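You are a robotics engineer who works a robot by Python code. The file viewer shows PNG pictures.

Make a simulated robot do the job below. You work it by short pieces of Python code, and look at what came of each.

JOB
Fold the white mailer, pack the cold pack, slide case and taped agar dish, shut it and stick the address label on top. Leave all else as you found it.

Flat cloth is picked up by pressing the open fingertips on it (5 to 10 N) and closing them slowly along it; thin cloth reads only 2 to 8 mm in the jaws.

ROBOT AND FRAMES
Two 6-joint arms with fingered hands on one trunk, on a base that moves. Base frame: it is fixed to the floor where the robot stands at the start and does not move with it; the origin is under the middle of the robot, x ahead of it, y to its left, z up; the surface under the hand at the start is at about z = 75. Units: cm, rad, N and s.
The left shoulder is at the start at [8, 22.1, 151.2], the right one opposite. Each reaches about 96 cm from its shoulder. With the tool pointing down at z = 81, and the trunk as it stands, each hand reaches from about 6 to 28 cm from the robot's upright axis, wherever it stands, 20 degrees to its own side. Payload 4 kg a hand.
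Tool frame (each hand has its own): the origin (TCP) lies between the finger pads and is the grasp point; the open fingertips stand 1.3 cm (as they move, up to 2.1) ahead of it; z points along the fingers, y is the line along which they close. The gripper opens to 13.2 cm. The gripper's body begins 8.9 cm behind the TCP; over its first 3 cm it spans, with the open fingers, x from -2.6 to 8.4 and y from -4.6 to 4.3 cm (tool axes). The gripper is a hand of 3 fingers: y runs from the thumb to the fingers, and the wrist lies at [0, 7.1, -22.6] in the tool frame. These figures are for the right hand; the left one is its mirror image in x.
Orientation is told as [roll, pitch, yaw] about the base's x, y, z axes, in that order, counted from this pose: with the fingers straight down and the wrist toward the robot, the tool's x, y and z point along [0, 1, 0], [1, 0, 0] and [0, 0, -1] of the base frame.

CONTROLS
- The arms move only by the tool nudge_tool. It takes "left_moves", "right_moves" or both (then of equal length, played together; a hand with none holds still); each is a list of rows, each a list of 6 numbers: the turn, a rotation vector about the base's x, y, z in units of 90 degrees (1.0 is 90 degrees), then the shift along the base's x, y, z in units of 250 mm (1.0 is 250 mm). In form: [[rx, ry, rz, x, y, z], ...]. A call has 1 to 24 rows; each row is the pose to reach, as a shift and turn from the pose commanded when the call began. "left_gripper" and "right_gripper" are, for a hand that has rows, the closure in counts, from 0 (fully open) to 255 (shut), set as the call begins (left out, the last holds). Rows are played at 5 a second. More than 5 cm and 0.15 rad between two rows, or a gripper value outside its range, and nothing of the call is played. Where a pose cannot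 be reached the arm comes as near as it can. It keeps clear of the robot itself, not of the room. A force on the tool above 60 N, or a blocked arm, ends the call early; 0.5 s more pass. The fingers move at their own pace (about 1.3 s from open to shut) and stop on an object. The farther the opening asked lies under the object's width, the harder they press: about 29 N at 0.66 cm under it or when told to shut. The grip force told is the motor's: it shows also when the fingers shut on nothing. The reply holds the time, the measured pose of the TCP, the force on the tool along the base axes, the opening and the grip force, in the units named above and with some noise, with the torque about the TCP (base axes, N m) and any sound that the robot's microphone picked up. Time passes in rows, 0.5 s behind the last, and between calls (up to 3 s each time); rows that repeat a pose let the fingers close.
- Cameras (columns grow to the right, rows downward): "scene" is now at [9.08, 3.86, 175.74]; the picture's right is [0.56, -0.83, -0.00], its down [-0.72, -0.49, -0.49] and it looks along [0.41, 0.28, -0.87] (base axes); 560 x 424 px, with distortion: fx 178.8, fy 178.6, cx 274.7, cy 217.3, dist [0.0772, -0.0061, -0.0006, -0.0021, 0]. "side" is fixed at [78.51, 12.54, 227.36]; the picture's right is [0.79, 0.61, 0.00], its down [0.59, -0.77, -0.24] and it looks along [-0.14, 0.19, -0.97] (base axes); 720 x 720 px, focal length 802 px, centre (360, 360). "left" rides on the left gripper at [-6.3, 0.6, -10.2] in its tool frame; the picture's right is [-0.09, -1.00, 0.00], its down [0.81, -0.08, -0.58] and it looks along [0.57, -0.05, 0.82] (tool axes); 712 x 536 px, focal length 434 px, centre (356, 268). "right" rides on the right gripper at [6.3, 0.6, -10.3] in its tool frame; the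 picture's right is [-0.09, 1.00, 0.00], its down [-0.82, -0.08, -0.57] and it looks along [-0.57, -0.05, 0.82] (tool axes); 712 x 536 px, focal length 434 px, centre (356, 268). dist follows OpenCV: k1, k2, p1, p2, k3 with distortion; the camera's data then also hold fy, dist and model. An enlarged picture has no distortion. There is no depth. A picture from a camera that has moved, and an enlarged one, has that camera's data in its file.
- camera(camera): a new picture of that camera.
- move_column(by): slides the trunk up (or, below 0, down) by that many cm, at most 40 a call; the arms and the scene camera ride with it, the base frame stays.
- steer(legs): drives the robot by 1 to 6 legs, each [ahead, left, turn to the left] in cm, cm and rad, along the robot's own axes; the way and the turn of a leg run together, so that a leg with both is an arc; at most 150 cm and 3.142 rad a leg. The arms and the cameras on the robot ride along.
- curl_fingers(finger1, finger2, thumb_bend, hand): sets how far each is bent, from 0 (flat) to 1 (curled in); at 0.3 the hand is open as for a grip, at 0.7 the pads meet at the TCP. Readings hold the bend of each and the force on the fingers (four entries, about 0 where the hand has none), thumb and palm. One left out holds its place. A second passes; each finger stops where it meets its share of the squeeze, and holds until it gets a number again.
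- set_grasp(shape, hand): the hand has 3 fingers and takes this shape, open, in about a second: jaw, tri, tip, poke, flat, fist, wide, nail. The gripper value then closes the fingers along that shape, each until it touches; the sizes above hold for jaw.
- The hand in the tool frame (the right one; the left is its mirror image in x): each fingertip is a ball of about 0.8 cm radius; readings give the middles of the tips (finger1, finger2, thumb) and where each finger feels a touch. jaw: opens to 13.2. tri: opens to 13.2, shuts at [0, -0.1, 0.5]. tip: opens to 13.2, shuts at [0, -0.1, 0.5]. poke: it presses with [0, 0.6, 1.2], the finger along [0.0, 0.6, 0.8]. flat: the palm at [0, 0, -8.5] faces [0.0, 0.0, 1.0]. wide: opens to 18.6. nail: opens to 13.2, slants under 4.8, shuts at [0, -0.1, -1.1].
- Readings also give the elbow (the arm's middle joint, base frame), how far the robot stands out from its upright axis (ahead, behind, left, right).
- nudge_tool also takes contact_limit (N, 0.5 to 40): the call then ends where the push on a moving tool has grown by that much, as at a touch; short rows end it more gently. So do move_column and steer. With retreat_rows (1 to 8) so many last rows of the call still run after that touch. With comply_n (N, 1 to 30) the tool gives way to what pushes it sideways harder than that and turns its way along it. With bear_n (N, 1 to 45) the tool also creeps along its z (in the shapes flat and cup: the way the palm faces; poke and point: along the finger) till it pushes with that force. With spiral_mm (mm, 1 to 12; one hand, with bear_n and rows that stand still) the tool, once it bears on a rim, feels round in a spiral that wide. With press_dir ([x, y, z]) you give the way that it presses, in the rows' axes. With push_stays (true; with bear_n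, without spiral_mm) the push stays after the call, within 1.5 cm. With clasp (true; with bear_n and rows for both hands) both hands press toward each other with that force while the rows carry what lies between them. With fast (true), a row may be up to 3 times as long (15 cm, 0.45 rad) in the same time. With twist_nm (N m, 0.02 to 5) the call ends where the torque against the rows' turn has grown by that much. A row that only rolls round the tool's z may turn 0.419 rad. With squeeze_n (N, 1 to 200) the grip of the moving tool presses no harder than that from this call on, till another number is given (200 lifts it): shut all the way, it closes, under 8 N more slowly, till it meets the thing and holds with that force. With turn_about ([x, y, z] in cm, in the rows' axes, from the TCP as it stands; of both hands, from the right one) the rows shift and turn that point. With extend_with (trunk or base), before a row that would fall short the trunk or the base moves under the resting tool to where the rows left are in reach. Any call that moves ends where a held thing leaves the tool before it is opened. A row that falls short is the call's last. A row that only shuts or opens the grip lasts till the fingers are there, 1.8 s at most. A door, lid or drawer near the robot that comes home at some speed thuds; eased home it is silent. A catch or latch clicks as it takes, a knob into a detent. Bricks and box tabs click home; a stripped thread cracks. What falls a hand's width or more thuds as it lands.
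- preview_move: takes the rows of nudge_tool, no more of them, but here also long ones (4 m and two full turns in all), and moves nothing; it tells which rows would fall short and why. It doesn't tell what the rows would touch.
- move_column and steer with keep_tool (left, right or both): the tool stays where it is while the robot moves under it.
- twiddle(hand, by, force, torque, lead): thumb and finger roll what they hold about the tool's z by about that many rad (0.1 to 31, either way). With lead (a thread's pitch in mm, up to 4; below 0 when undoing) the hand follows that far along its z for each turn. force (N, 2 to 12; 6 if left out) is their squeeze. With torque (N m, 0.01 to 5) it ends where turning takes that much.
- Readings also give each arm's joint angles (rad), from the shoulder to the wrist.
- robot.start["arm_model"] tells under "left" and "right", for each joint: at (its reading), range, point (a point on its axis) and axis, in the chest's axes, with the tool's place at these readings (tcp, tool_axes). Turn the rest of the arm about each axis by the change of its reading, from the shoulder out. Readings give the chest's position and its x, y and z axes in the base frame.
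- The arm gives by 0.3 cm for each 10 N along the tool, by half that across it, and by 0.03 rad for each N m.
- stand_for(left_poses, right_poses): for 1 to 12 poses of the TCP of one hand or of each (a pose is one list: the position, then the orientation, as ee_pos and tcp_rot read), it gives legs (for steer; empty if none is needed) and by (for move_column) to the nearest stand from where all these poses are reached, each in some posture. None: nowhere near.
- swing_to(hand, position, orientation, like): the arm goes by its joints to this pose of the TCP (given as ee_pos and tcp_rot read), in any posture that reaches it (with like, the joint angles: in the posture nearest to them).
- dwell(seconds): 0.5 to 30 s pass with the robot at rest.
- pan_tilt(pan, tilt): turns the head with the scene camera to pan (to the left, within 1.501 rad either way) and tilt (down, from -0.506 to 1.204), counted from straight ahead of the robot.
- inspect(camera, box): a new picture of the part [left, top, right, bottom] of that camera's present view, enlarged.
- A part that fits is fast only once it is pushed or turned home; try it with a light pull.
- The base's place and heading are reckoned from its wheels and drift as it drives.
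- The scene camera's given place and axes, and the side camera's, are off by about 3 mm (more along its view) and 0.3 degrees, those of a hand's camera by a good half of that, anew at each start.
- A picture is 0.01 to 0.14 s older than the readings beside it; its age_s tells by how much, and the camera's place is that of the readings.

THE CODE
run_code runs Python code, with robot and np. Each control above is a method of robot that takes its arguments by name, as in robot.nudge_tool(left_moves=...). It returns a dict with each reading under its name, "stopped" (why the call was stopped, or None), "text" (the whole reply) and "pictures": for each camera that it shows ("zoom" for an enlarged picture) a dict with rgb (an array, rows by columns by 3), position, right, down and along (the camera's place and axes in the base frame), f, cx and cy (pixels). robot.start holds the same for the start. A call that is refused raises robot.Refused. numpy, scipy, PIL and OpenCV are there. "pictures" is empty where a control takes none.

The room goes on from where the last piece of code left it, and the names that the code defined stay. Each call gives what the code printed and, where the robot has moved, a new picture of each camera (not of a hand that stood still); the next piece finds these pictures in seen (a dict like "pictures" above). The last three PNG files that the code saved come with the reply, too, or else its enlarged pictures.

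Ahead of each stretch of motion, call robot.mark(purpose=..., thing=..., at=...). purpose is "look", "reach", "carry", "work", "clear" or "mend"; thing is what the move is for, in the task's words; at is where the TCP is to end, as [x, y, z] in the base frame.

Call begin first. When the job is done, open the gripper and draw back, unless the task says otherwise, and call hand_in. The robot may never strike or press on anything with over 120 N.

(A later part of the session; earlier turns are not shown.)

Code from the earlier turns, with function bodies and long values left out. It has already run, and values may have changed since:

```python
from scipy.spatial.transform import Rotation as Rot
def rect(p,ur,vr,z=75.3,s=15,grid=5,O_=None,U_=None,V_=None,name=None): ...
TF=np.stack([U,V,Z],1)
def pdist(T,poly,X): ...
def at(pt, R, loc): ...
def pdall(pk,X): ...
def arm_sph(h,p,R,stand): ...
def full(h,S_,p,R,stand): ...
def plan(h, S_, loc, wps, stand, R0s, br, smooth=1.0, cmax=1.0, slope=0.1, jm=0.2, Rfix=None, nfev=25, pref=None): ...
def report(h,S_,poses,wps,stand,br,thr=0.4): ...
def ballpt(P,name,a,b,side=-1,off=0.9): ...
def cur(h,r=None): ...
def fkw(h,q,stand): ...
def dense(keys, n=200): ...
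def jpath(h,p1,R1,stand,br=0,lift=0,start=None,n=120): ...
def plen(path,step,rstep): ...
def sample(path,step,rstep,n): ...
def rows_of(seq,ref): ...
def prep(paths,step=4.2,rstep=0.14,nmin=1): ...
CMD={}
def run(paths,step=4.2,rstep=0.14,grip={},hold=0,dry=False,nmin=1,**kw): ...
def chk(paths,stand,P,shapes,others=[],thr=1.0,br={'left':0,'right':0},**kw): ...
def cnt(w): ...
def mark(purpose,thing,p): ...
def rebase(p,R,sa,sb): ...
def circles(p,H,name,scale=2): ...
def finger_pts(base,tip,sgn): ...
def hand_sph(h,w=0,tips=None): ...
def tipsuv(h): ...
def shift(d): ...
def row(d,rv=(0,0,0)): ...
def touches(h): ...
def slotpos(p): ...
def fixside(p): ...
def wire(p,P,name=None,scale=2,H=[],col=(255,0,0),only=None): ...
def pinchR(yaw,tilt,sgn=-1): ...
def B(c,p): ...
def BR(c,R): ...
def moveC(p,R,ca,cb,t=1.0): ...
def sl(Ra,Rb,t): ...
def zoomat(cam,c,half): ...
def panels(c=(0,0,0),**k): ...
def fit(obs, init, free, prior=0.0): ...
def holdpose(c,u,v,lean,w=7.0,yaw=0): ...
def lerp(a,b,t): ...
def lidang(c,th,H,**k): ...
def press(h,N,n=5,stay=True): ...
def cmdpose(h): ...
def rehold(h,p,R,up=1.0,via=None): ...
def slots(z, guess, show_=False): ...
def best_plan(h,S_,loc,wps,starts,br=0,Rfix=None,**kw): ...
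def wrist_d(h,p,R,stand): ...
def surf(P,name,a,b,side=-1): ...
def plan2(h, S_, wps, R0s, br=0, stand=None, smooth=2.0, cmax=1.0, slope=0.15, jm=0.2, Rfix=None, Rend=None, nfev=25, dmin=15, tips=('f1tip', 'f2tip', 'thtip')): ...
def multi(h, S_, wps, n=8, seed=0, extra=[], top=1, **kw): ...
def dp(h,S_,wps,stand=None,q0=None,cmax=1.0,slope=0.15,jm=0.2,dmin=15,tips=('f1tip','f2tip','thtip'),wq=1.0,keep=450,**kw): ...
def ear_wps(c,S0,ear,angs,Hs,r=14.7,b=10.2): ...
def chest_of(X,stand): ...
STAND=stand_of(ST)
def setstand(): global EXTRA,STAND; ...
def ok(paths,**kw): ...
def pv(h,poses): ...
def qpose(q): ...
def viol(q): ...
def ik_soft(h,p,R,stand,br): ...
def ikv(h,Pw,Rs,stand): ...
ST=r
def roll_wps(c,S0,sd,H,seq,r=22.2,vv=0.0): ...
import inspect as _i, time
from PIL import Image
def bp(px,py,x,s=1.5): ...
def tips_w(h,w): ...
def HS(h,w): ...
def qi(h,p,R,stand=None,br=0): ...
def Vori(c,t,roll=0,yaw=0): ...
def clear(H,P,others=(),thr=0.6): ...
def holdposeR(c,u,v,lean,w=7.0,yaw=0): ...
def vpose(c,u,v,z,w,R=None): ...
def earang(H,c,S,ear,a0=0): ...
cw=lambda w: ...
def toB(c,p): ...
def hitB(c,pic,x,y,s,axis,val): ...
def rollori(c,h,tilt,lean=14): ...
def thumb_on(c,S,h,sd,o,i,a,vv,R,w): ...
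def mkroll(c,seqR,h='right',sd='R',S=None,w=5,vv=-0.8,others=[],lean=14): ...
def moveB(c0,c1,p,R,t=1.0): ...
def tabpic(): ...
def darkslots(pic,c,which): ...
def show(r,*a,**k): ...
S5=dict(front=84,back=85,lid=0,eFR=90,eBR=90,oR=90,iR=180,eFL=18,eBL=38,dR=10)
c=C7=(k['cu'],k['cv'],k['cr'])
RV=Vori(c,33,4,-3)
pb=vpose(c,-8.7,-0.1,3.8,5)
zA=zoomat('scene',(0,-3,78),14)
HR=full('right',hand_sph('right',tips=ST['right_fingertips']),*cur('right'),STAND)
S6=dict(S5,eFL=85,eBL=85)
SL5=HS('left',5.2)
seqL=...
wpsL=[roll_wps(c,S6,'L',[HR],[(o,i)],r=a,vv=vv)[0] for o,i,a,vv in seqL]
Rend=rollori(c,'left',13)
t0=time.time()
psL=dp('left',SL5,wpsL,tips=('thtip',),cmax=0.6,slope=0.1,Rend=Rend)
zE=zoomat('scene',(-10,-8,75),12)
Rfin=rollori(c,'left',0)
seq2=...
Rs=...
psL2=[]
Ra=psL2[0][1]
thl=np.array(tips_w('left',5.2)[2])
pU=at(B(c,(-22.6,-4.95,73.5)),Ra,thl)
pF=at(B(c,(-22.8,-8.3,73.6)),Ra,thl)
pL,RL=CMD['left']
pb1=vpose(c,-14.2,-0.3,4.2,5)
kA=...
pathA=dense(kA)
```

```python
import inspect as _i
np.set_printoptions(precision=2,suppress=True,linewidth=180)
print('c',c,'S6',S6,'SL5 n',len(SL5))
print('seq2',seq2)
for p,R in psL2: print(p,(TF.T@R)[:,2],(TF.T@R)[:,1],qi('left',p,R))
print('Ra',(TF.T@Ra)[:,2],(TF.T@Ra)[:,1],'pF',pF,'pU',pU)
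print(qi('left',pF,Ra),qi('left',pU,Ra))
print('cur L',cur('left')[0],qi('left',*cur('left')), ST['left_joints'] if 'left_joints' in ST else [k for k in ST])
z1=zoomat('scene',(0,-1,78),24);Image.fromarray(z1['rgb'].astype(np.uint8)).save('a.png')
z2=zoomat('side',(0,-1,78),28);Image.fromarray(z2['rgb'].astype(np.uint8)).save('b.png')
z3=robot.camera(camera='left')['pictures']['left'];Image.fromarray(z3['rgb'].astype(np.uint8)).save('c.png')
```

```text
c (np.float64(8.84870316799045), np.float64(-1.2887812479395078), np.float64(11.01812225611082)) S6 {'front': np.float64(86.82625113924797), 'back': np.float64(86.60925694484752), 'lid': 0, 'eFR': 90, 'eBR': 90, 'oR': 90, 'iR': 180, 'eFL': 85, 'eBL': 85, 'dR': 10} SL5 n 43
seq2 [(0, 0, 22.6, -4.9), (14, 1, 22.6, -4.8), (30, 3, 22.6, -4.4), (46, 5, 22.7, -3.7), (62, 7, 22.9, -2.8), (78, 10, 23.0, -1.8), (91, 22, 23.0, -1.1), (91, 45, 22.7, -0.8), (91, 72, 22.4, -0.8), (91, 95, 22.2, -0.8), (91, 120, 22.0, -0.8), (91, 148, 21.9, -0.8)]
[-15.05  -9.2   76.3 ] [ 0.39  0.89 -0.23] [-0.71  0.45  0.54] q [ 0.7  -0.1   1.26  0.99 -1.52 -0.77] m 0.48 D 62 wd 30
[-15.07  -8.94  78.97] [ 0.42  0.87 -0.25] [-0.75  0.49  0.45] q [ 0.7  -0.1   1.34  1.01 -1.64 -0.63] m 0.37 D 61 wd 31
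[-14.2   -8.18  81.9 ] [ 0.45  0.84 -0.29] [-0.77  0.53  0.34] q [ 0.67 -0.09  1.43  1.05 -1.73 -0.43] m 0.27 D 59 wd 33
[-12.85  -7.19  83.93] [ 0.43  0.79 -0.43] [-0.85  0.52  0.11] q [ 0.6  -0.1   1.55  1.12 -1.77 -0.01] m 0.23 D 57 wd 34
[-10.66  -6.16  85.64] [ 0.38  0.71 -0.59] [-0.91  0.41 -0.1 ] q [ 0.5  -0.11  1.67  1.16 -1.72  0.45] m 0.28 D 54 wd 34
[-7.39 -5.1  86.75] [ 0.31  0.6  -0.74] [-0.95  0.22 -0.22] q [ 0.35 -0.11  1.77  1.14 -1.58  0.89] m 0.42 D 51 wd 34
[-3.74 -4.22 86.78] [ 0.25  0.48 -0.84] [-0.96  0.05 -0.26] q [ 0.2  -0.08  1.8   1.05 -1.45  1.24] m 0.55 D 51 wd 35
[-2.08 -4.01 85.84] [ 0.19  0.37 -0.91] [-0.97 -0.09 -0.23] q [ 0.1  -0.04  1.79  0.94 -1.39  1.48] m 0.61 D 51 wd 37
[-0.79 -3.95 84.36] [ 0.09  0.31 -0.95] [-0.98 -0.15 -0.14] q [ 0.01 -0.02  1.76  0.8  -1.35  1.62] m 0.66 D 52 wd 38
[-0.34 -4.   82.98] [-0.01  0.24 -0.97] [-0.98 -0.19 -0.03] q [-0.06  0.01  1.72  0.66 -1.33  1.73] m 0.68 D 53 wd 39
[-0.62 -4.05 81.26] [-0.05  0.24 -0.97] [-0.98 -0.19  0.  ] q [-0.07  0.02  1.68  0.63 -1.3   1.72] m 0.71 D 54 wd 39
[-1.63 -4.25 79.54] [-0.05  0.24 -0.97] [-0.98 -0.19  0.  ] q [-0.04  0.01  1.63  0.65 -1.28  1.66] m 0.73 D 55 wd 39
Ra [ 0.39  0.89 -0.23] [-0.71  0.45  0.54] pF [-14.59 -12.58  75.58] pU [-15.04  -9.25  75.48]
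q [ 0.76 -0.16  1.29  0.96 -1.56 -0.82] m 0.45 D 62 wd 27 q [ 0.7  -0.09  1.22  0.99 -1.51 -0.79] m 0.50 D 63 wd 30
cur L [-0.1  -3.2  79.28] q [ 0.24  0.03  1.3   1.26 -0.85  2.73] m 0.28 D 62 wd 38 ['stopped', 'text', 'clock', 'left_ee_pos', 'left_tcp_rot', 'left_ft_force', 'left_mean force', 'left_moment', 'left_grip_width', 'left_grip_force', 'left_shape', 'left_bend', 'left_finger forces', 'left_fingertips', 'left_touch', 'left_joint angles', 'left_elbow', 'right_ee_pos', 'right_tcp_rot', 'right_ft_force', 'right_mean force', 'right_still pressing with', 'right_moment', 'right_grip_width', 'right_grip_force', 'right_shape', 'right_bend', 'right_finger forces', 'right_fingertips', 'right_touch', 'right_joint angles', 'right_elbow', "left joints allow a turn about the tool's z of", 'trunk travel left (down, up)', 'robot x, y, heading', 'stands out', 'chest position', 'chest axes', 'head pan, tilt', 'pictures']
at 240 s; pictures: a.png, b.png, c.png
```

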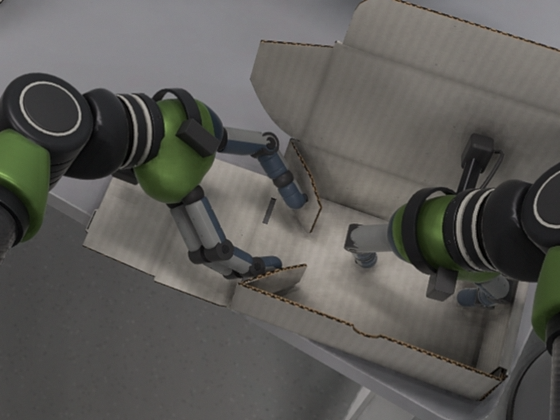

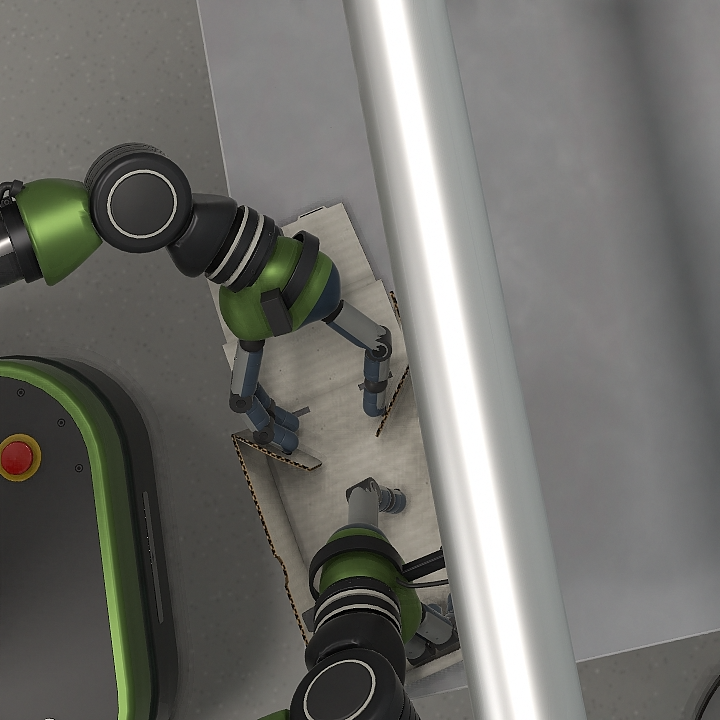

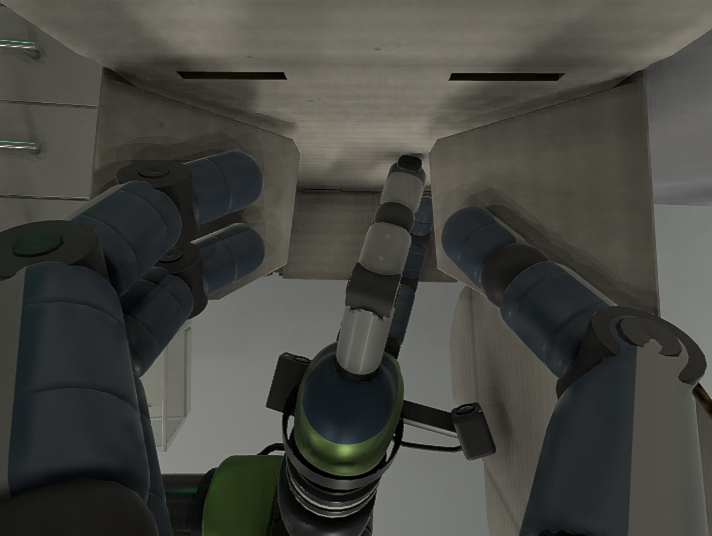

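```python
p0,R0=CMD['left'];print(p0,(TF.T@R0)[:,2])
P6=panels(c,**S6)
pb=p0+BR(c,np.eye(3))@np.array([-5.5,0,2.0])
print(toB(c,pb))
for lift in (4,7,10):
  for dz in (0,2,4):
    pF2=pF+np.array([0,-1.0,dz])
    jp=jpath('left',pF2,Ra,STAND,lift=lift,start=(pb,R0))
    print(lift,dz,end=' ');chk({'left':jp},STAND,P6,{'left':HS('left',5.2)},[HR],1.5)
for p,R in jp[::10]: print(p,(TF.T@R)[:,2],(TF.T@R)[:,1],qi('left',p,R))
```

```text
[-0.06 -3.1  79.31] [ 0.83  0.12 -0.54]
[-14.59  -0.08   6.06]
4 0 n 25 margin {'left': 0.33} maxdq {'left': 0.17} {'l:f1tip-sL': (1.1, 2), 'l:f1-iL': (-0.5, 4), 'l:f1tip-iL': (-0.7, 4), 'l:f1tip-table': (-1.1, 16), 'l:f2tip-sL': (1.5, 3), 'l:f2tip-iL': (-0.9, 5), 'l:f1-table': (-0.4, 15), 'l:f2-iL': (-0.3, 5), 'l:thtip-iL': (-0.7, 10), 'l:thtip-table': (-1.1, 12), 'l:th-iL': (-0.0, 10), 'l:th-table': (-0.4, 13), 'l:f2tip-table': (0.1, 19), 'l:f2-table': (0.7, 18)}
4 2 n 25 margin {'left': 0.33} maxdq {'left': 0.16} {'l:f1tip-sL': (1.3, 2), 'l:f1-iL': (-0.3, 5), 'l:f1tip-iL': (-0.7, 4), 'l:f1tip-table': (-0.6, 14), 'l:f2tip-iL': (-0.7, 6), 'l:f2-iL': (-0.1, 6), 'l:f1-table': (0.3, 13), 'l:thtip-iL': (-0.3, 21), 'l:thtip-table': (-0.1, 14), 'l:th-iL': (0.2, 20), 'l:th-table': (0.8, 13), 'l:f2tip-table': (0.2, 18), 'l:f2-table': (1.0, 17)}
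4 4 n 25 margin {'left': 0.33} maxdq {'left': 0.16} {'l:f1tip-sL': (1.5, 2), 'l:f1tip-iL': (-0.8, 5), 'l:f1tip-table': (0.2, 12), 'l:f1-iL': (-0.0, 5), 'l:f2-iL': (0.3, 6), 'l:f2tip-iL': (-0.5, 6), 'l:thtip-iL': (1.1, 10), 'l:f1-table': (1.0, 11), 'l:thtip-table': (1.2, 12), 'l:f2tip-table': (0.9, 16)}
7 0 n 25 margin {'left': 0.32} maxdq {'left': 0.18} {'l:f1tip-iL': (0.2, 5), 'l:f1-iL': (0.9, 5), 'l:f1tip-table': (0.7, 12), 'l:f2tip-iL': (0.5, 6), 'l:f2-iL': (1.3, 6), 'l:f2tip-table': (0.4, 18), 'l:thtip-table': (1.0, 17), 'l:f2-table': (1.2, 18), 'l:thtip-iL': (-0.2, 21), 'l:th-iL': (0.0, 20)}
7 2 n 25 margin {'left': 0.32} maxdq {'left': 0.17} {'l:f1tip-iL': (0.7, 5), 'l:f1-iL': (1.4, 5), 'l:f2tip-iL': (1.1, 6), 'l:thtip-iL': (0.6, 21), 'l:th-iL': (1.2, 21)}
7 4 n 25 margin {'left': 0.32} maxdq {'left': 0.17} {'l:f1tip-iL': (1.2, 5)}
10 0 n 25 margin {'left': 0.32} maxdq {'left': 0.19} {'l:th-iL': (0.6, 21), 'l:thtip-iL': (-0.2, 21)}
10 2 n 25 margin {'left': 0.32} maxdq {'left': 0.18} {'l:thtip-iL': (1.2, 22)}
10 4 n 25 margin {'left': 0.31} maxdq {'left': 0.18} {}
[-5.46 -4.16 81.31] [ 0.83  0.12 -0.54] [ 0.1  -0.99 -0.06] q [ 0.38  0.03  1.37  1.22 -1.    2.74] m 0.26 D 60 wd 38
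[-7.81 -6.05 81.05] [ 0.71  0.1  -0.69] [-0.06 -0.98 -0.2 ] q [ 0.42 -0.01  1.47  1.16 -1.08  2.53] m 0.47 D 58 wd 37
[-10.37  -7.5   81.12] [ 0.58  0.11 -0.81] [-0.24 -0.92 -0.3 ] q [ 0.45 -0.04  1.57  1.11 -1.17  2.31] m 0.69 D 56 wd 36
[-12.94  -8.53  81.42] [ 0.44  0.16 -0.89] [-0.43 -0.83 -0.36] q [ 0.48 -0.08  1.65  1.08 -1.26  2.07] m 0.75 D 54 wd 35
[-15.3   -9.15  81.83] [ 0.3   0.24 -0.92] [-0.62 -0.69 -0.38] q [ 0.52 -0.1   1.71  1.06 -1.34  1.81] m 0.67 D 53 wd 34
[-17.27  -9.45  82.24] [ 0.19  0.34 -0.92] [-0.77 -0.53 -0.35] q [ 0.55 -0.13  1.76  1.05 -1.41  1.54] m 0.60 D 52 wd 33
[-18.71  -9.55  82.53] [ 0.11  0.45 -0.89] [-0.9  -0.34 -0.28] q [ 0.59 -0.16  1.78  1.04 -1.47  1.25] m 0.54 D 51 wd 32
[-19.52  -9.58  82.62] [ 0.06  0.57 -0.82] [-0.97 -0.15 -0.18] q [ 0.62 -0.18  1.78  1.04 -1.52  0.94] m 0.48 D 51 wd 31
[-19.64  -9.7   82.46] [ 0.06  0.69 -0.72] [-1.    0.03 -0.06] q [ 0.66 -0.2   1.76  1.03 -1.57  0.62] m 0.44 D 52 wd 30
[-19.1  -10.05  82.03] [ 0.1   0.79 -0.61] [-0.98  0.2   0.09] q [ 0.69 -0.22  1.72  1.02 -1.6   0.29] m 0.41 D 53 wd 29
[-17.97 -10.78  81.35] [ 0.18  0.86 -0.48] [-0.91  0.33  0.24] q [ 0.72 -0.23  1.65  1.   -1.62 -0.06] m 0.39 D 54 wd 28
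[-16.35 -12.    80.47] [ 0.28  0.89 -0.35] [-0.82  0.42  0.4 ] q [ 0.76 -0.24  1.57  0.98 -1.64 -0.42] m 0.37 D 56 wd 27
at 240 s; pictures: none, as the robot has not moved
```

```python
mark('work','left ears of the mailer',p0)
r=robot.dwell(seconds=3);show(r)
pb=p0+BR(c,np.eye(3))@np.array([-5.5,0,2.5])
mark('clear','left ears of the mailer',pb)
r=run({'left':dense([(p0,R0),(pb,R0)])},step=2.5)
z1=zoomat('scene',(-1,-3,78),13);Image.fromarray(z1['rgb'].astype(np.uint8)).save('a.png')
z2=zoomat('side',(-1,-3,78),13);Image.fromarray(z2['rgb'].astype(np.uint8)).save('b.png')
```

```text
t 242.5 stopped: None | base [41.9, -52.79, 0.839] chest [41.93, -53.14, 140.11]
  left uvz [-0.1  -3.2  79.25] z [ 0.83  0.11 -0.54] y [ 0.1  -0.99 -0.06] F [-0.76  0.27 -0.5 ] w 5.3 g 0.2 ff [0.0, 0.7, 0.0, 0.0, 0.5, 0.0]
  right uvz [11.74  1.33 76.92] z [-0.04  0.24 -0.97] y [0.96 0.27 0.03] F [ 3.79 -4.26 26.6 ] w 7.01 g 0.0 ff [0.0, 14.2, 0.1, 0.1, 11.8, 0.1]
t 243.9 stopped: None | base [41.9, -52.79, 0.839] chest [41.92, -53.13, 140.1]
  left uvz [-5.5  -4.33 81.77] z [ 0.83  0.11 -0.54] y [ 0.1  -0.99 -0.06] F [ 0.77 -0.13 -0.1 ] w 5.22 g 0.0 ff [0.0, 0.0, 0.0, 0.0, 0.0, 0.0]
  right uvz [11.74  1.33 76.91] z [-0.03  0.24 -0.97] y [0.96 0.27 0.04] F [ 3.26 -4.71 25.6 ] w 6.94 g 0.0 ff [0.0, 13.2, 0.0, 0.0, 12.4, 0.0]
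  >> left joints allow a turn about the tool's z of: [1.745, -0.175]
at 244 s; pictures: scene, left, side, a.png, b.png
```

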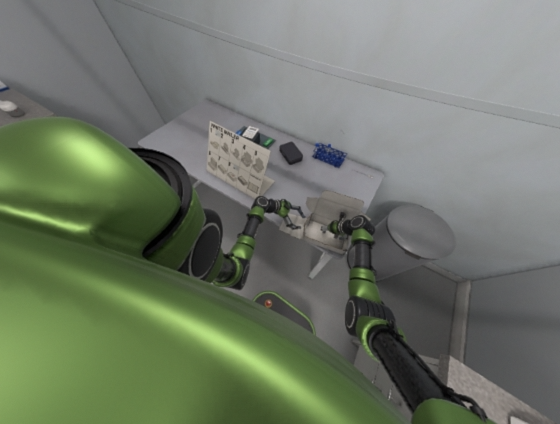

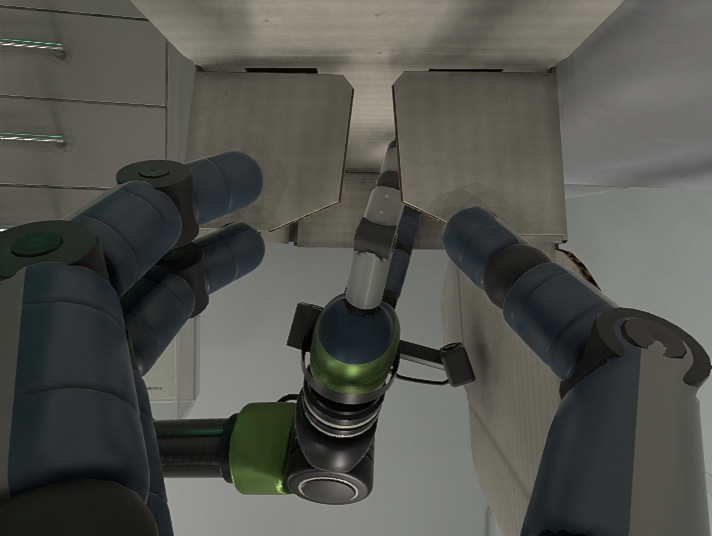

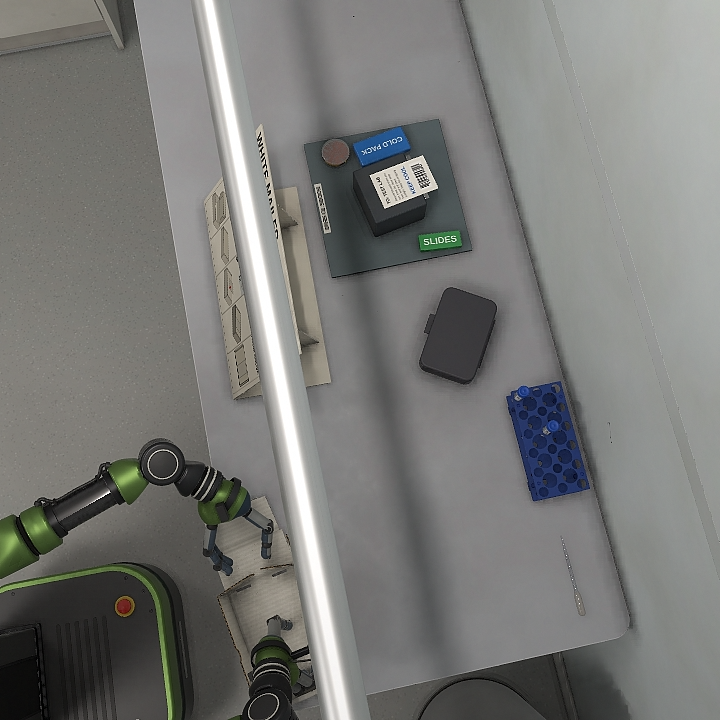

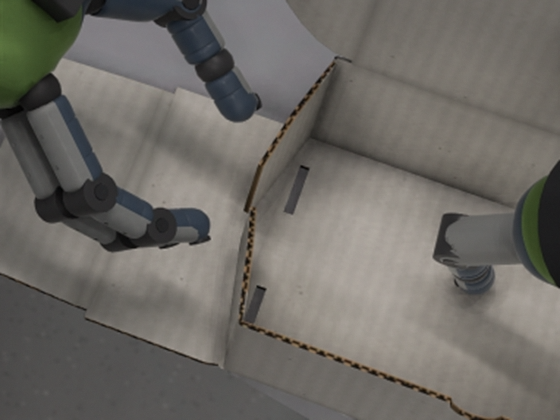

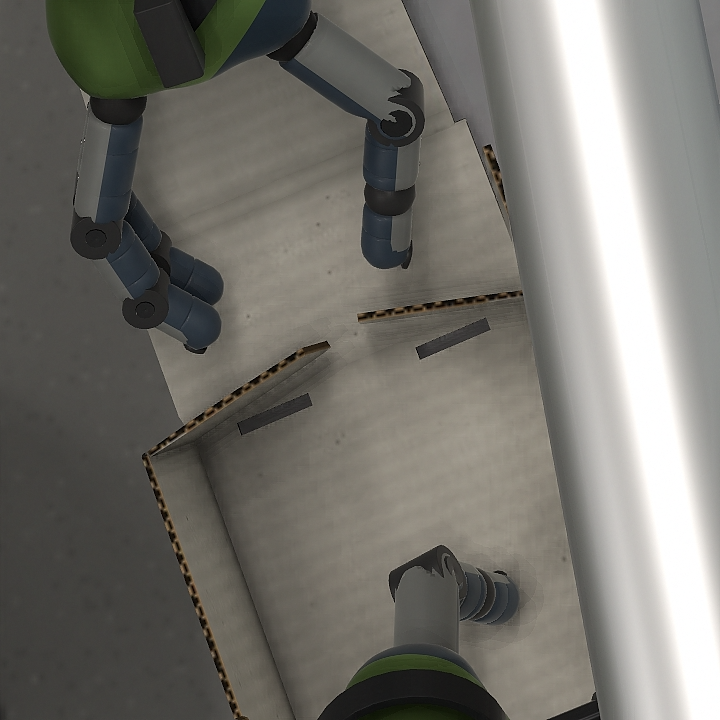

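```python
print(P6['eFL'][1],P6['eBL'][1])
zl=seen['left']
k=dict(S6);k.update(eFL=82,eBL=74)
wire(zl,panels(c,**k),'c.png',1.5,only=['eFL','eBL','base','oL'])
wire(z1,panels(c,**k),'a.png',2,only=['eFL','eBL','base','oL','front','back','iL'])
wire(z2,panels(c,**k),'b.png',1.5,only=['eFL','eBL','base','oL','front','back','iL'])
```

```text
[[-10.5   -6.95]
 [-16.7   -6.95]
 [-16.7  -11.4 ]
 [-14.3  -12.7 ]
 [-10.5  -12.95]] [[-10.5    6.95]
 [-16.7    6.95]
 [-16.7   11.4 ]
 [-14.3   12.7 ]
 [-10.5   12.95]]
at 244 s; pictures: c.png, a.png, b.png
```

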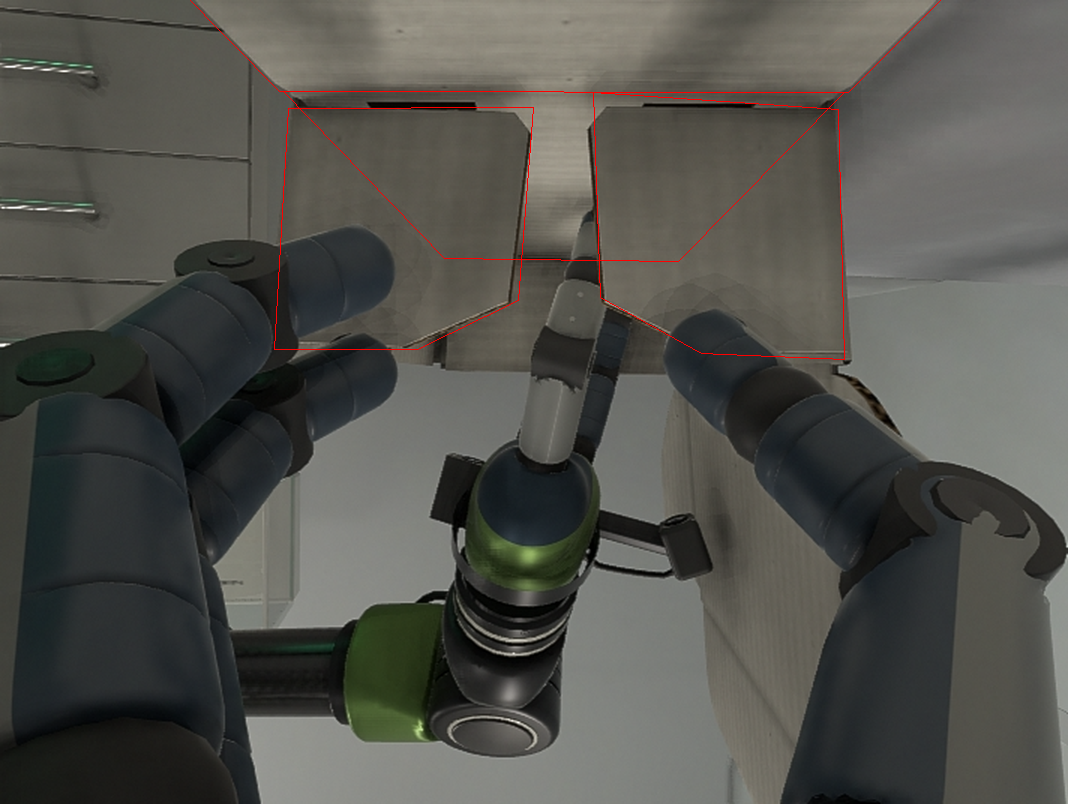

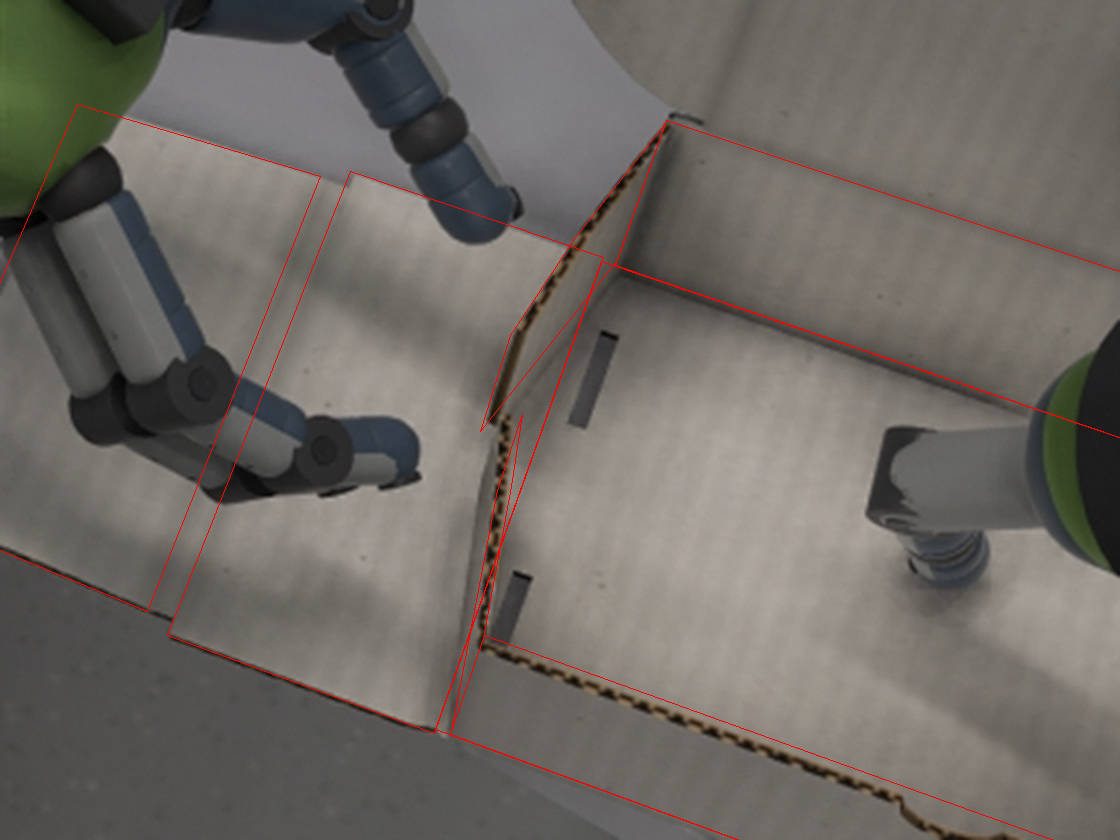

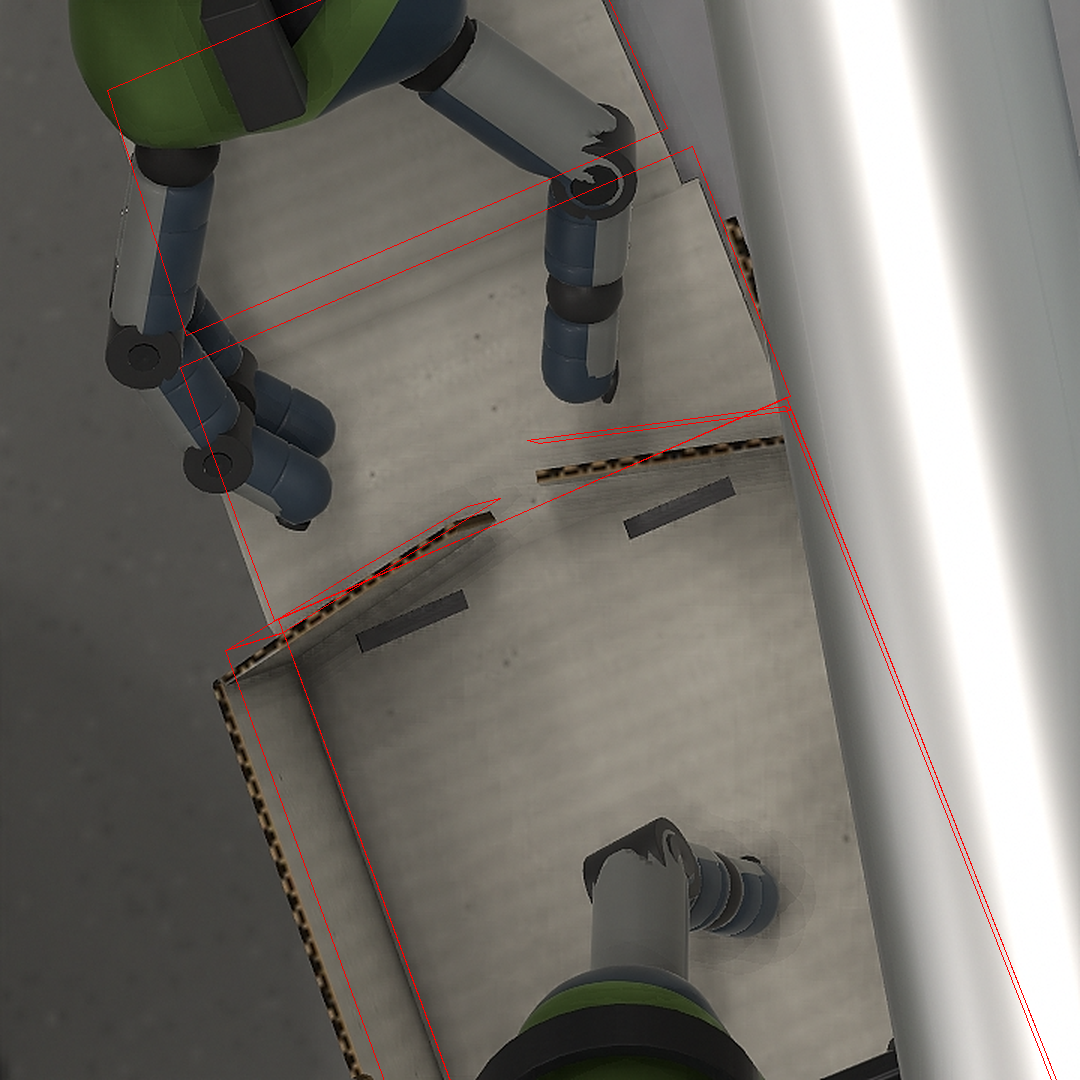

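```python
S6.update(eFL=82,eBL=75);P6=panels(c,**S6)
p0,R0=CMD['left']
pU2=pU+np.array([0,-0.05,0.3]);pF2=pF+np.array([0,-0.6,0.5])
jp=jpath('left',pF2,Ra,STAND,start=(p0,R0))
Rs=[x[1] for x in jp]
keys=[(p0,R0),(np.array([-9.5,-7.0,82.3]),Rs[22]),(np.array([-13.5,-10.5,82.0]),Rs[52]),(np.array([-15.2,-14.0,80.0]),Rs[85]),(np.array([-14.9,-14.2,77.3]),Rs[108]),(pF2+np.array([0,0.6,-0.1]),Ra),(pU2,Ra)]
pathA=dense(keys)
chk({'left':pathA},STAND,P6,{'left':HS('left',5.2)},[HR],1.5,step=2)
print(ok({'left':pathA}))
seq=run({'left':pathA},step=3.5,dry=True)
for p,R in seq['left']: print(p,toB(c,p+TF.T@R@np.array(tips_w('left',5.2)[2])))
```

```text
n 26 margin {'left': 0.29} maxdq {'left': 0.19} {'l:thtip-iL': (0.5, 24), 'l:f2tip-table': (0.7, 24), 'l:th-iL': (0.5, 25), 'l:f2-table': (1.0, 25), 'l:thtip-table': (1.0, 25)}
left hand would fall short: row 13 (row 13: joint 6 at its end (1 is at the shoulder); short by 1.6 cm and 2.443 rad; another posture of the arm reaches the last pose; with extend_with the robot looks for a place from which the rows are in reach)
left fingertips at the last pose, as now bent (base frame): [[53.3, 3.4, 78.5], [52.4, 4.5, 76.5], [54.4, -1.7, 73.8]]
False
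rows 26
[-5.99 -4.51 81.9 ] [-14.39   3.11   6.75]
[-6.93 -5.14 82.06] [-15.19   2.6    7.1 ]
[-7.83 -5.76 82.18] [-15.94   2.05   7.4 ]
[-8.68 -6.37 82.27] [-16.64   1.47   7.63]
[-9.46 -6.97 82.3 ] [-17.27   0.87   7.77]
[-10.22  -7.56  82.29] [-17.86   0.23   7.87]
[-10.98  -8.14  82.26] [-18.46  -0.44   7.91]
[-11.71  -8.72  82.22] [-19.04  -1.12   7.89]
[-12.38  -9.28  82.16] [-19.58  -1.83   7.82]
[-12.96  -9.84  82.09] [-20.06  -2.56   7.7 ]
[-13.42 -10.39  82.02] [-20.45  -3.31   7.53]
[-13.8  -10.98  81.9 ] [-20.78  -4.14   7.34]
[-14.16 -11.63  81.7 ] [-21.16  -5.05   7.04]
[-14.5  -12.31  81.43] [-21.55  -5.98   6.63]
[-14.79 -12.94  81.1 ] [-21.92  -6.87   6.13]
[-15.02 -13.47  80.73] [-22.24  -7.66   5.55]
[-15.16 -13.85  80.34] [-22.49  -8.28   4.93]
[-15.2  -14.01  79.93] [-22.63  -8.7    4.28]
[-15.17 -14.08  79.43] [-22.71  -9.01   3.57]
[-15.11 -14.14  78.84] [-22.79  -9.28   2.73]
[-15.03 -14.18  78.19] [-22.87  -9.51   1.84]
[-14.94 -14.2   77.55] [-22.96  -9.68   0.94]
[-14.82 -14.07  76.91] [-23.    -9.67   0.06]
[-14.64 -13.31  76.25] [-22.87  -9.01  -0.84]
[-14.77 -11.13  75.86] [-22.69  -6.85  -1.38]
[-15.04  -9.3   75.78] [-22.61  -5.    -1.45]
at 244 s; pictures: scene, side
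```

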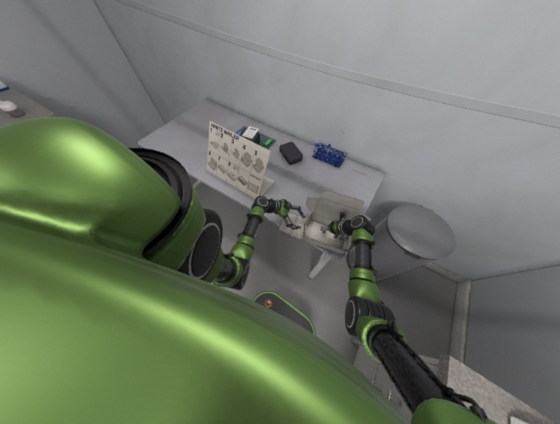

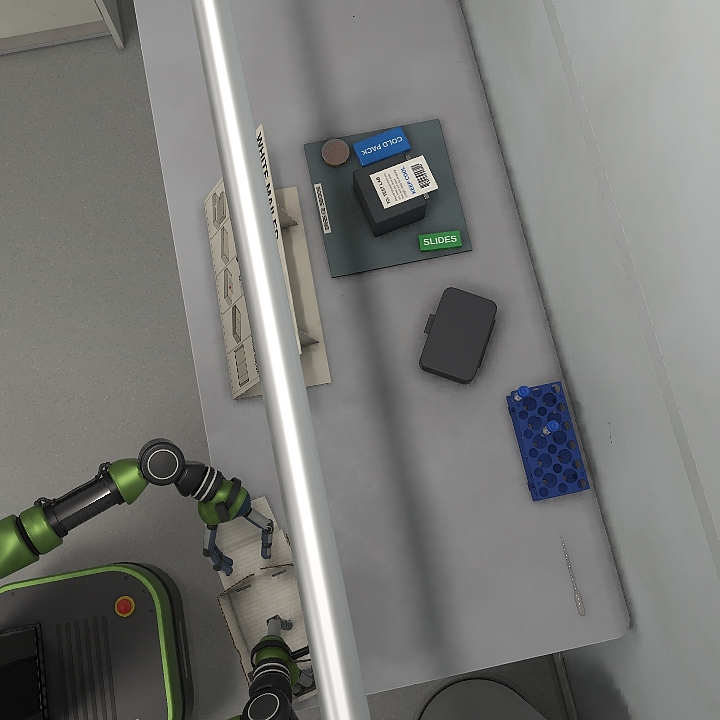

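```python
def rows_of(seq,ref):
    out=[];prev=np.zeros(3)
    for p,R in seq:
        rv=Rot.from_matrix(R@ref[1].T).as_rotvec();a=np.linalg.norm(rv)
        if a>1e-6:
            alt=rv*(a-2*np.pi)/a
            if np.linalg.norm(alt-prev)<np.linalg.norm(rv-prev): rv=alt
        prev=rv;out.append(list(map(float,np.r_[rv/(np.pi/2),TF@(p-ref[0])/25])))
    return out
g=ok({'left':pathA});print(g)
if g:
    mark('reach','left side wall of the mailer',pU2)
    r=run({'left':pathA},step=3.5)
    print(tipsuv('left'),[toB(c,t) for t in tipsuv('left')])
    z1=zoomat('scene',(-8,-6,77),15);Image.fromarray(z1['rgb'].astype(np.uint8)).save('a.png')
```

```text
True
t 247.1 stopped: None | base [41.9, -52.79, 0.839] chest [41.92, -53.17, 140.11]
  left uvz [-14.36 -11.7   81.83] z [ 0.1   0.47 -0.88] y [-0.9  -0.33 -0.27] F [ 0.01 -0.78  1.3 ] w 5.22 g 0.1 ff [0.0, 0.0, 0.0, 0.1, 0.0, 0.0]
  right uvz [11.72  1.33 76.9 ] z [-0.04  0.24 -0.97] y [0.96 0.27 0.03] F [ 2.02 -3.27 24.8 ] w 6.94 g 0.0 ff [0.0, 11.5, 0.0, 0.0, 13.2, 0.0]
  >> left joints allow a turn about the tool's z of: [4.538, -0.873]
t 250.3 stopped: None | base [41.9, -52.8, 0.839] chest [41.88, -53.18, 140.11]
  left uvz [-15.04  -9.48  75.87] z [ 0.4   0.89 -0.23] y [-0.71  0.46  0.54] F [ 0.28 -0.94 -0.5 ] w 5.22 g 0.0 ff [0.0, 0.0, 0.0, 0.0, 0.0, 0.0]
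  right uvz [11.72  1.34 76.92] z [-0.04  0.24 -0.97] y [0.96 0.27 0.03] F [ 2.89 -3.98 27.1 ] w 6.99 g 0.1 ff [0.0, 13.1, 0.0, 0.0, 13.6, 0.0]
  >> left joints allow a turn about the tool's z of: [1.92, -4.014]
[[-16.6   -7.5   78.55]
 [-17.91  -7.33  76.6 ]
 [-12.43 -10.74  73.87]] [array([-26.17,  -1.23,   3.3 ]), array([-27.42,  -0.82,   1.35]), array([-22.69,  -5.21,  -1.38])]
at 250 s; pictures: scene, left, side, a.png
```

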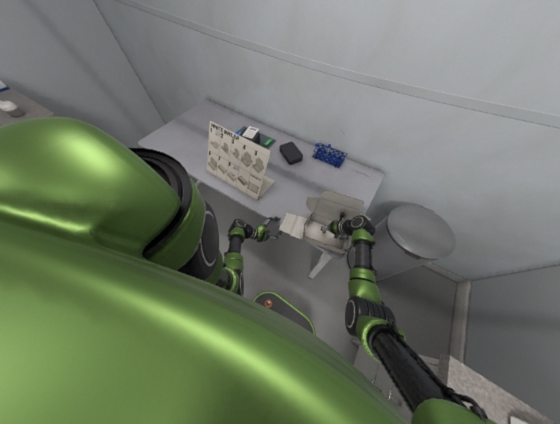

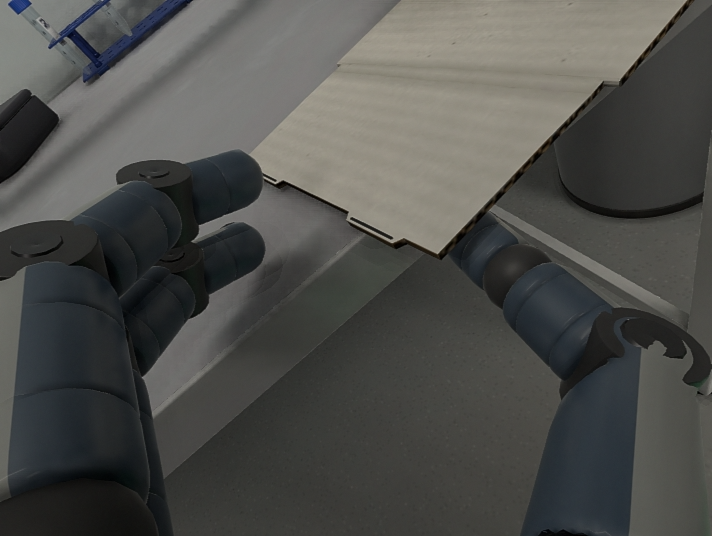

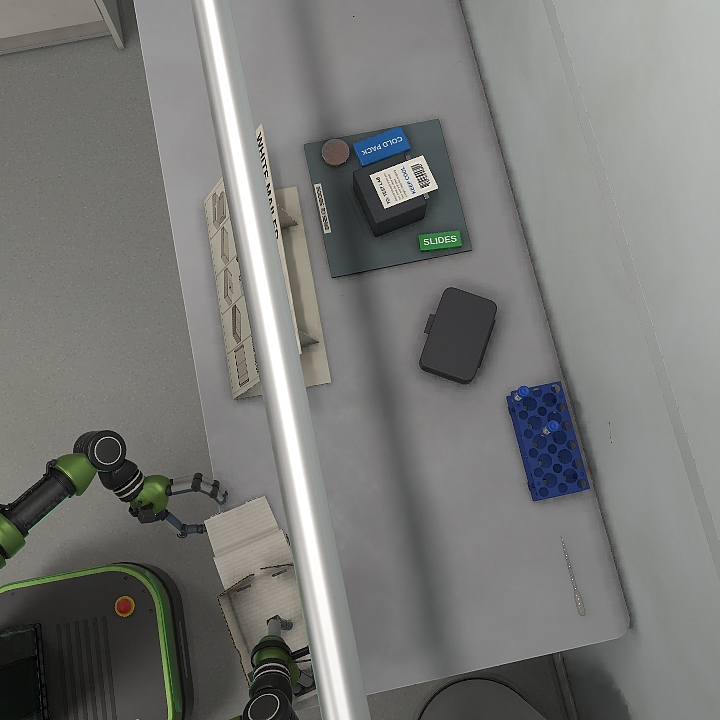

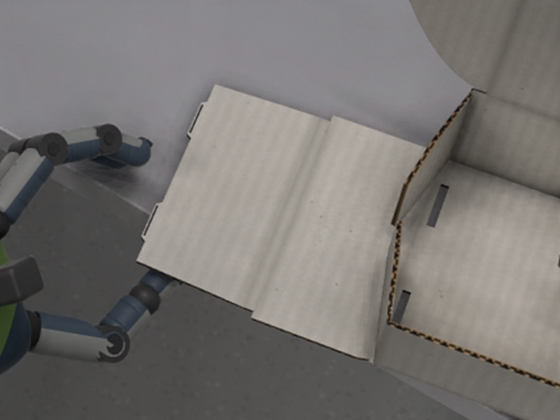

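```python
pathB=dense([CMD['left']]+psL2[0:4])
print(ok({'left':pathB}))
mark('work','left side wall of the mailer',psL2[3][0])
r=run({'left':pathB},step=2.0)
touches('left')
z1=zoomat('scene',(-3,-3,79),15);Image.fromarray(z1['rgb'].astype(np.uint8)).save('a.png')
z2=zoomat('side',(-3,-3,79),13);Image.fromarray(z2['rgb'].astype(np.uint8)).save('b.png')
```

```text
True
t 252.3 stopped: None | base [41.9, -52.79, 0.839] chest [41.87, -53.15, 140.11]
  left uvz [-12.9   -7.41  83.87] z [ 0.43  0.79 -0.43] y [-0.85  0.52  0.11] F [-0.36  0.88 -1.6 ] w 5.12 g 0.0 ff [0.0, 0.0, 0.0, 0.0, 0.9, 0.0]
  right uvz [11.71  1.35 76.9 ] z [-0.04  0.24 -0.97] y [0.96 0.27 0.03] F [ 2.08 -3.49 26.6 ] w 6.97 g 0.0 ff [0.0, 12.7, 0.1, 0.0, 14.0, 0.0]
  >> left joints allow a turn about the tool's z of: [2.967, -2.967]
   touch left [-0.84 -4.81 -1.42] rel [-0.81 -1.43 -1.83] 2.46 at [ -9.18 -10.78  84.69]
at 252 s; pictures: scene, left, side, a.png, b.png
```

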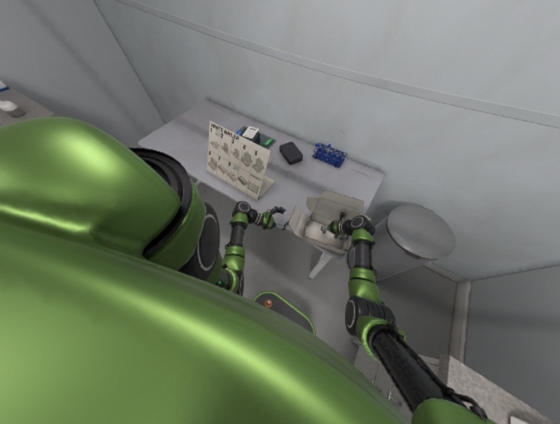

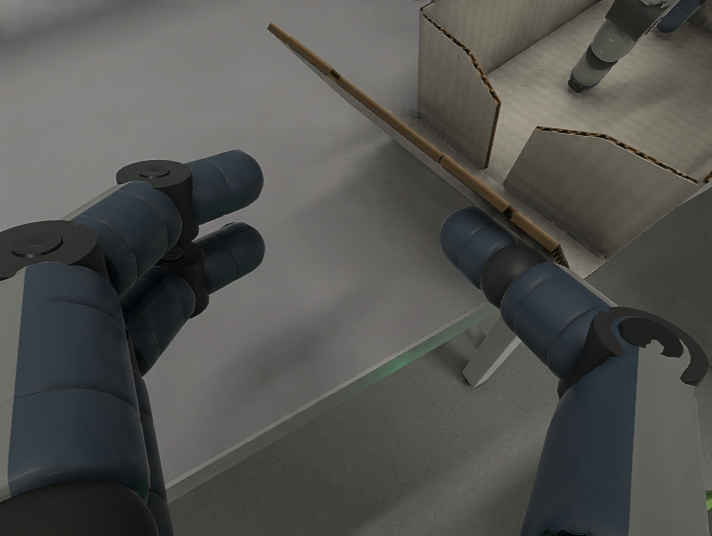

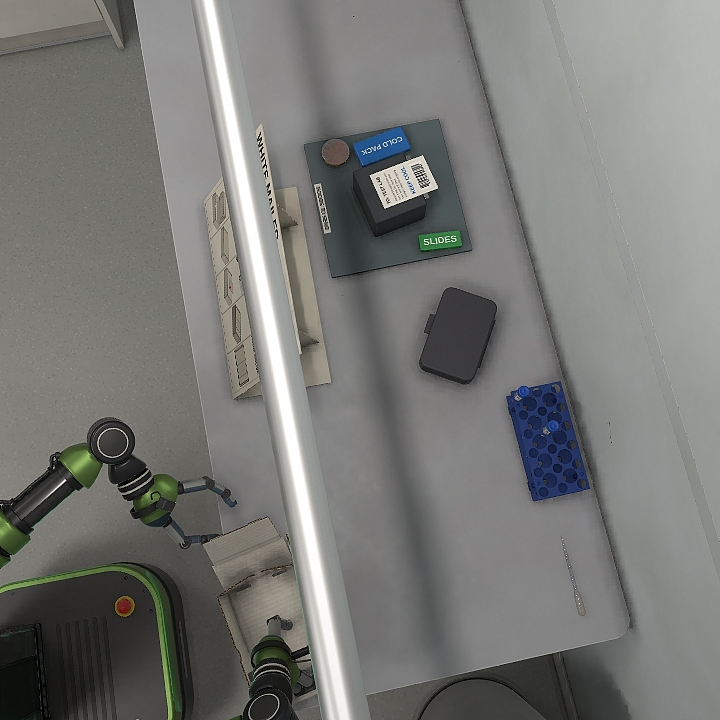

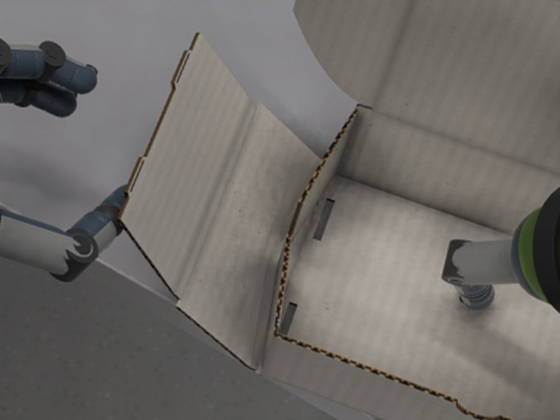

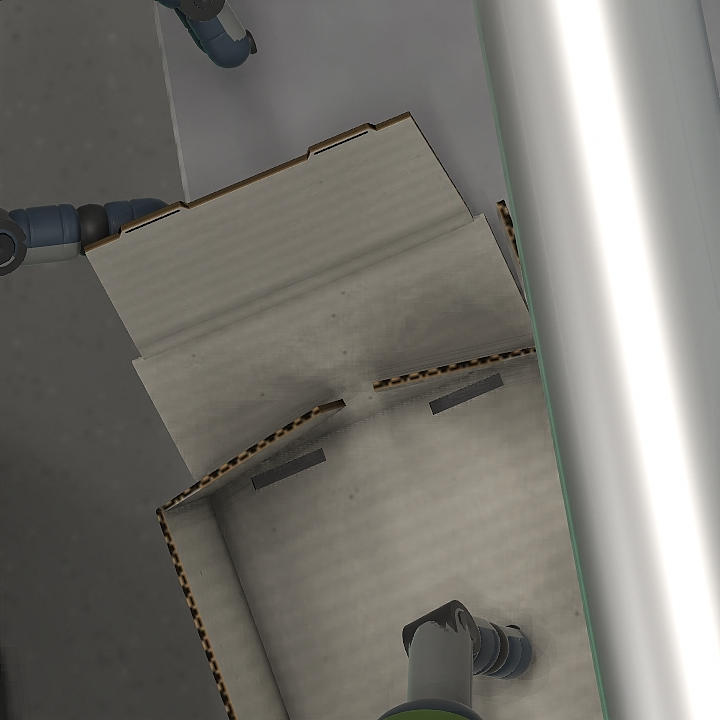

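```python
init=dict(S6);init.update(cu=c[0],cv=c[1],cr=c[2],oL=40,iL=15)
obs=[(z1,1,'iL',-24.4,6.1,198,32),(z1,1,'iL',-24.4,-6.1,118,222),(z1,1,'oL',-17.4,6.8,260,103),(z1,1,'oL',-17.4,-6.8,178,306),(z1,1,'oL',-10.85,-6.8,258,372)]
k,P=fit(obs,init,['oL','iL'])
zl=seen['left']
obs2=[(zl,1,'iL',-24.4,6.1,270,25),(zl,1,'iL',-24.4,-6.1,557,248)]
k,P=fit(obs+obs2,init,['oL','iL'])
wire(z1,P,'a.png',2,only=['eFL','eBL','base','oL','front','back','iL','dL','lid'])
wire(zl,P,'c.png',1.5,only=['eFL','eBL','base','oL','front','back','iL'])
```

```text
{'front': 86.83, 'back': 86.61, 'lid': 0.0, 'eFR': 90.0, 'eBR': 90.0, 'oR': 90.0, 'iR': 180.0, 'eFL': 82.0, 'eBL': 75.0, 'dR': 10.0, 'cu': 8.85, 'cv': -1.29, 'cr': 11.02, 'oL': 42.05, 'iL': 14.14} res [0.13 0.14 0.2  0.03 0.09]
{'front': 86.83, 'back': 86.61, 'lid': 0.0, 'eFR': 90.0, 'eBR': 90.0, 'oR': 90.0, 'iR': 180.0, 'eFL': 82.0, 'eBL': 75.0, 'dR': 10.0, 'cu': 8.85, 'cv': -1.29, 'cr': 11.02, 'oL': 42.01, 'iL': 13.44} res [0.12 0.14 0.2  0.03 0.09 0.01 0.43]
at 252 s; pictures: a.png, c.png
```

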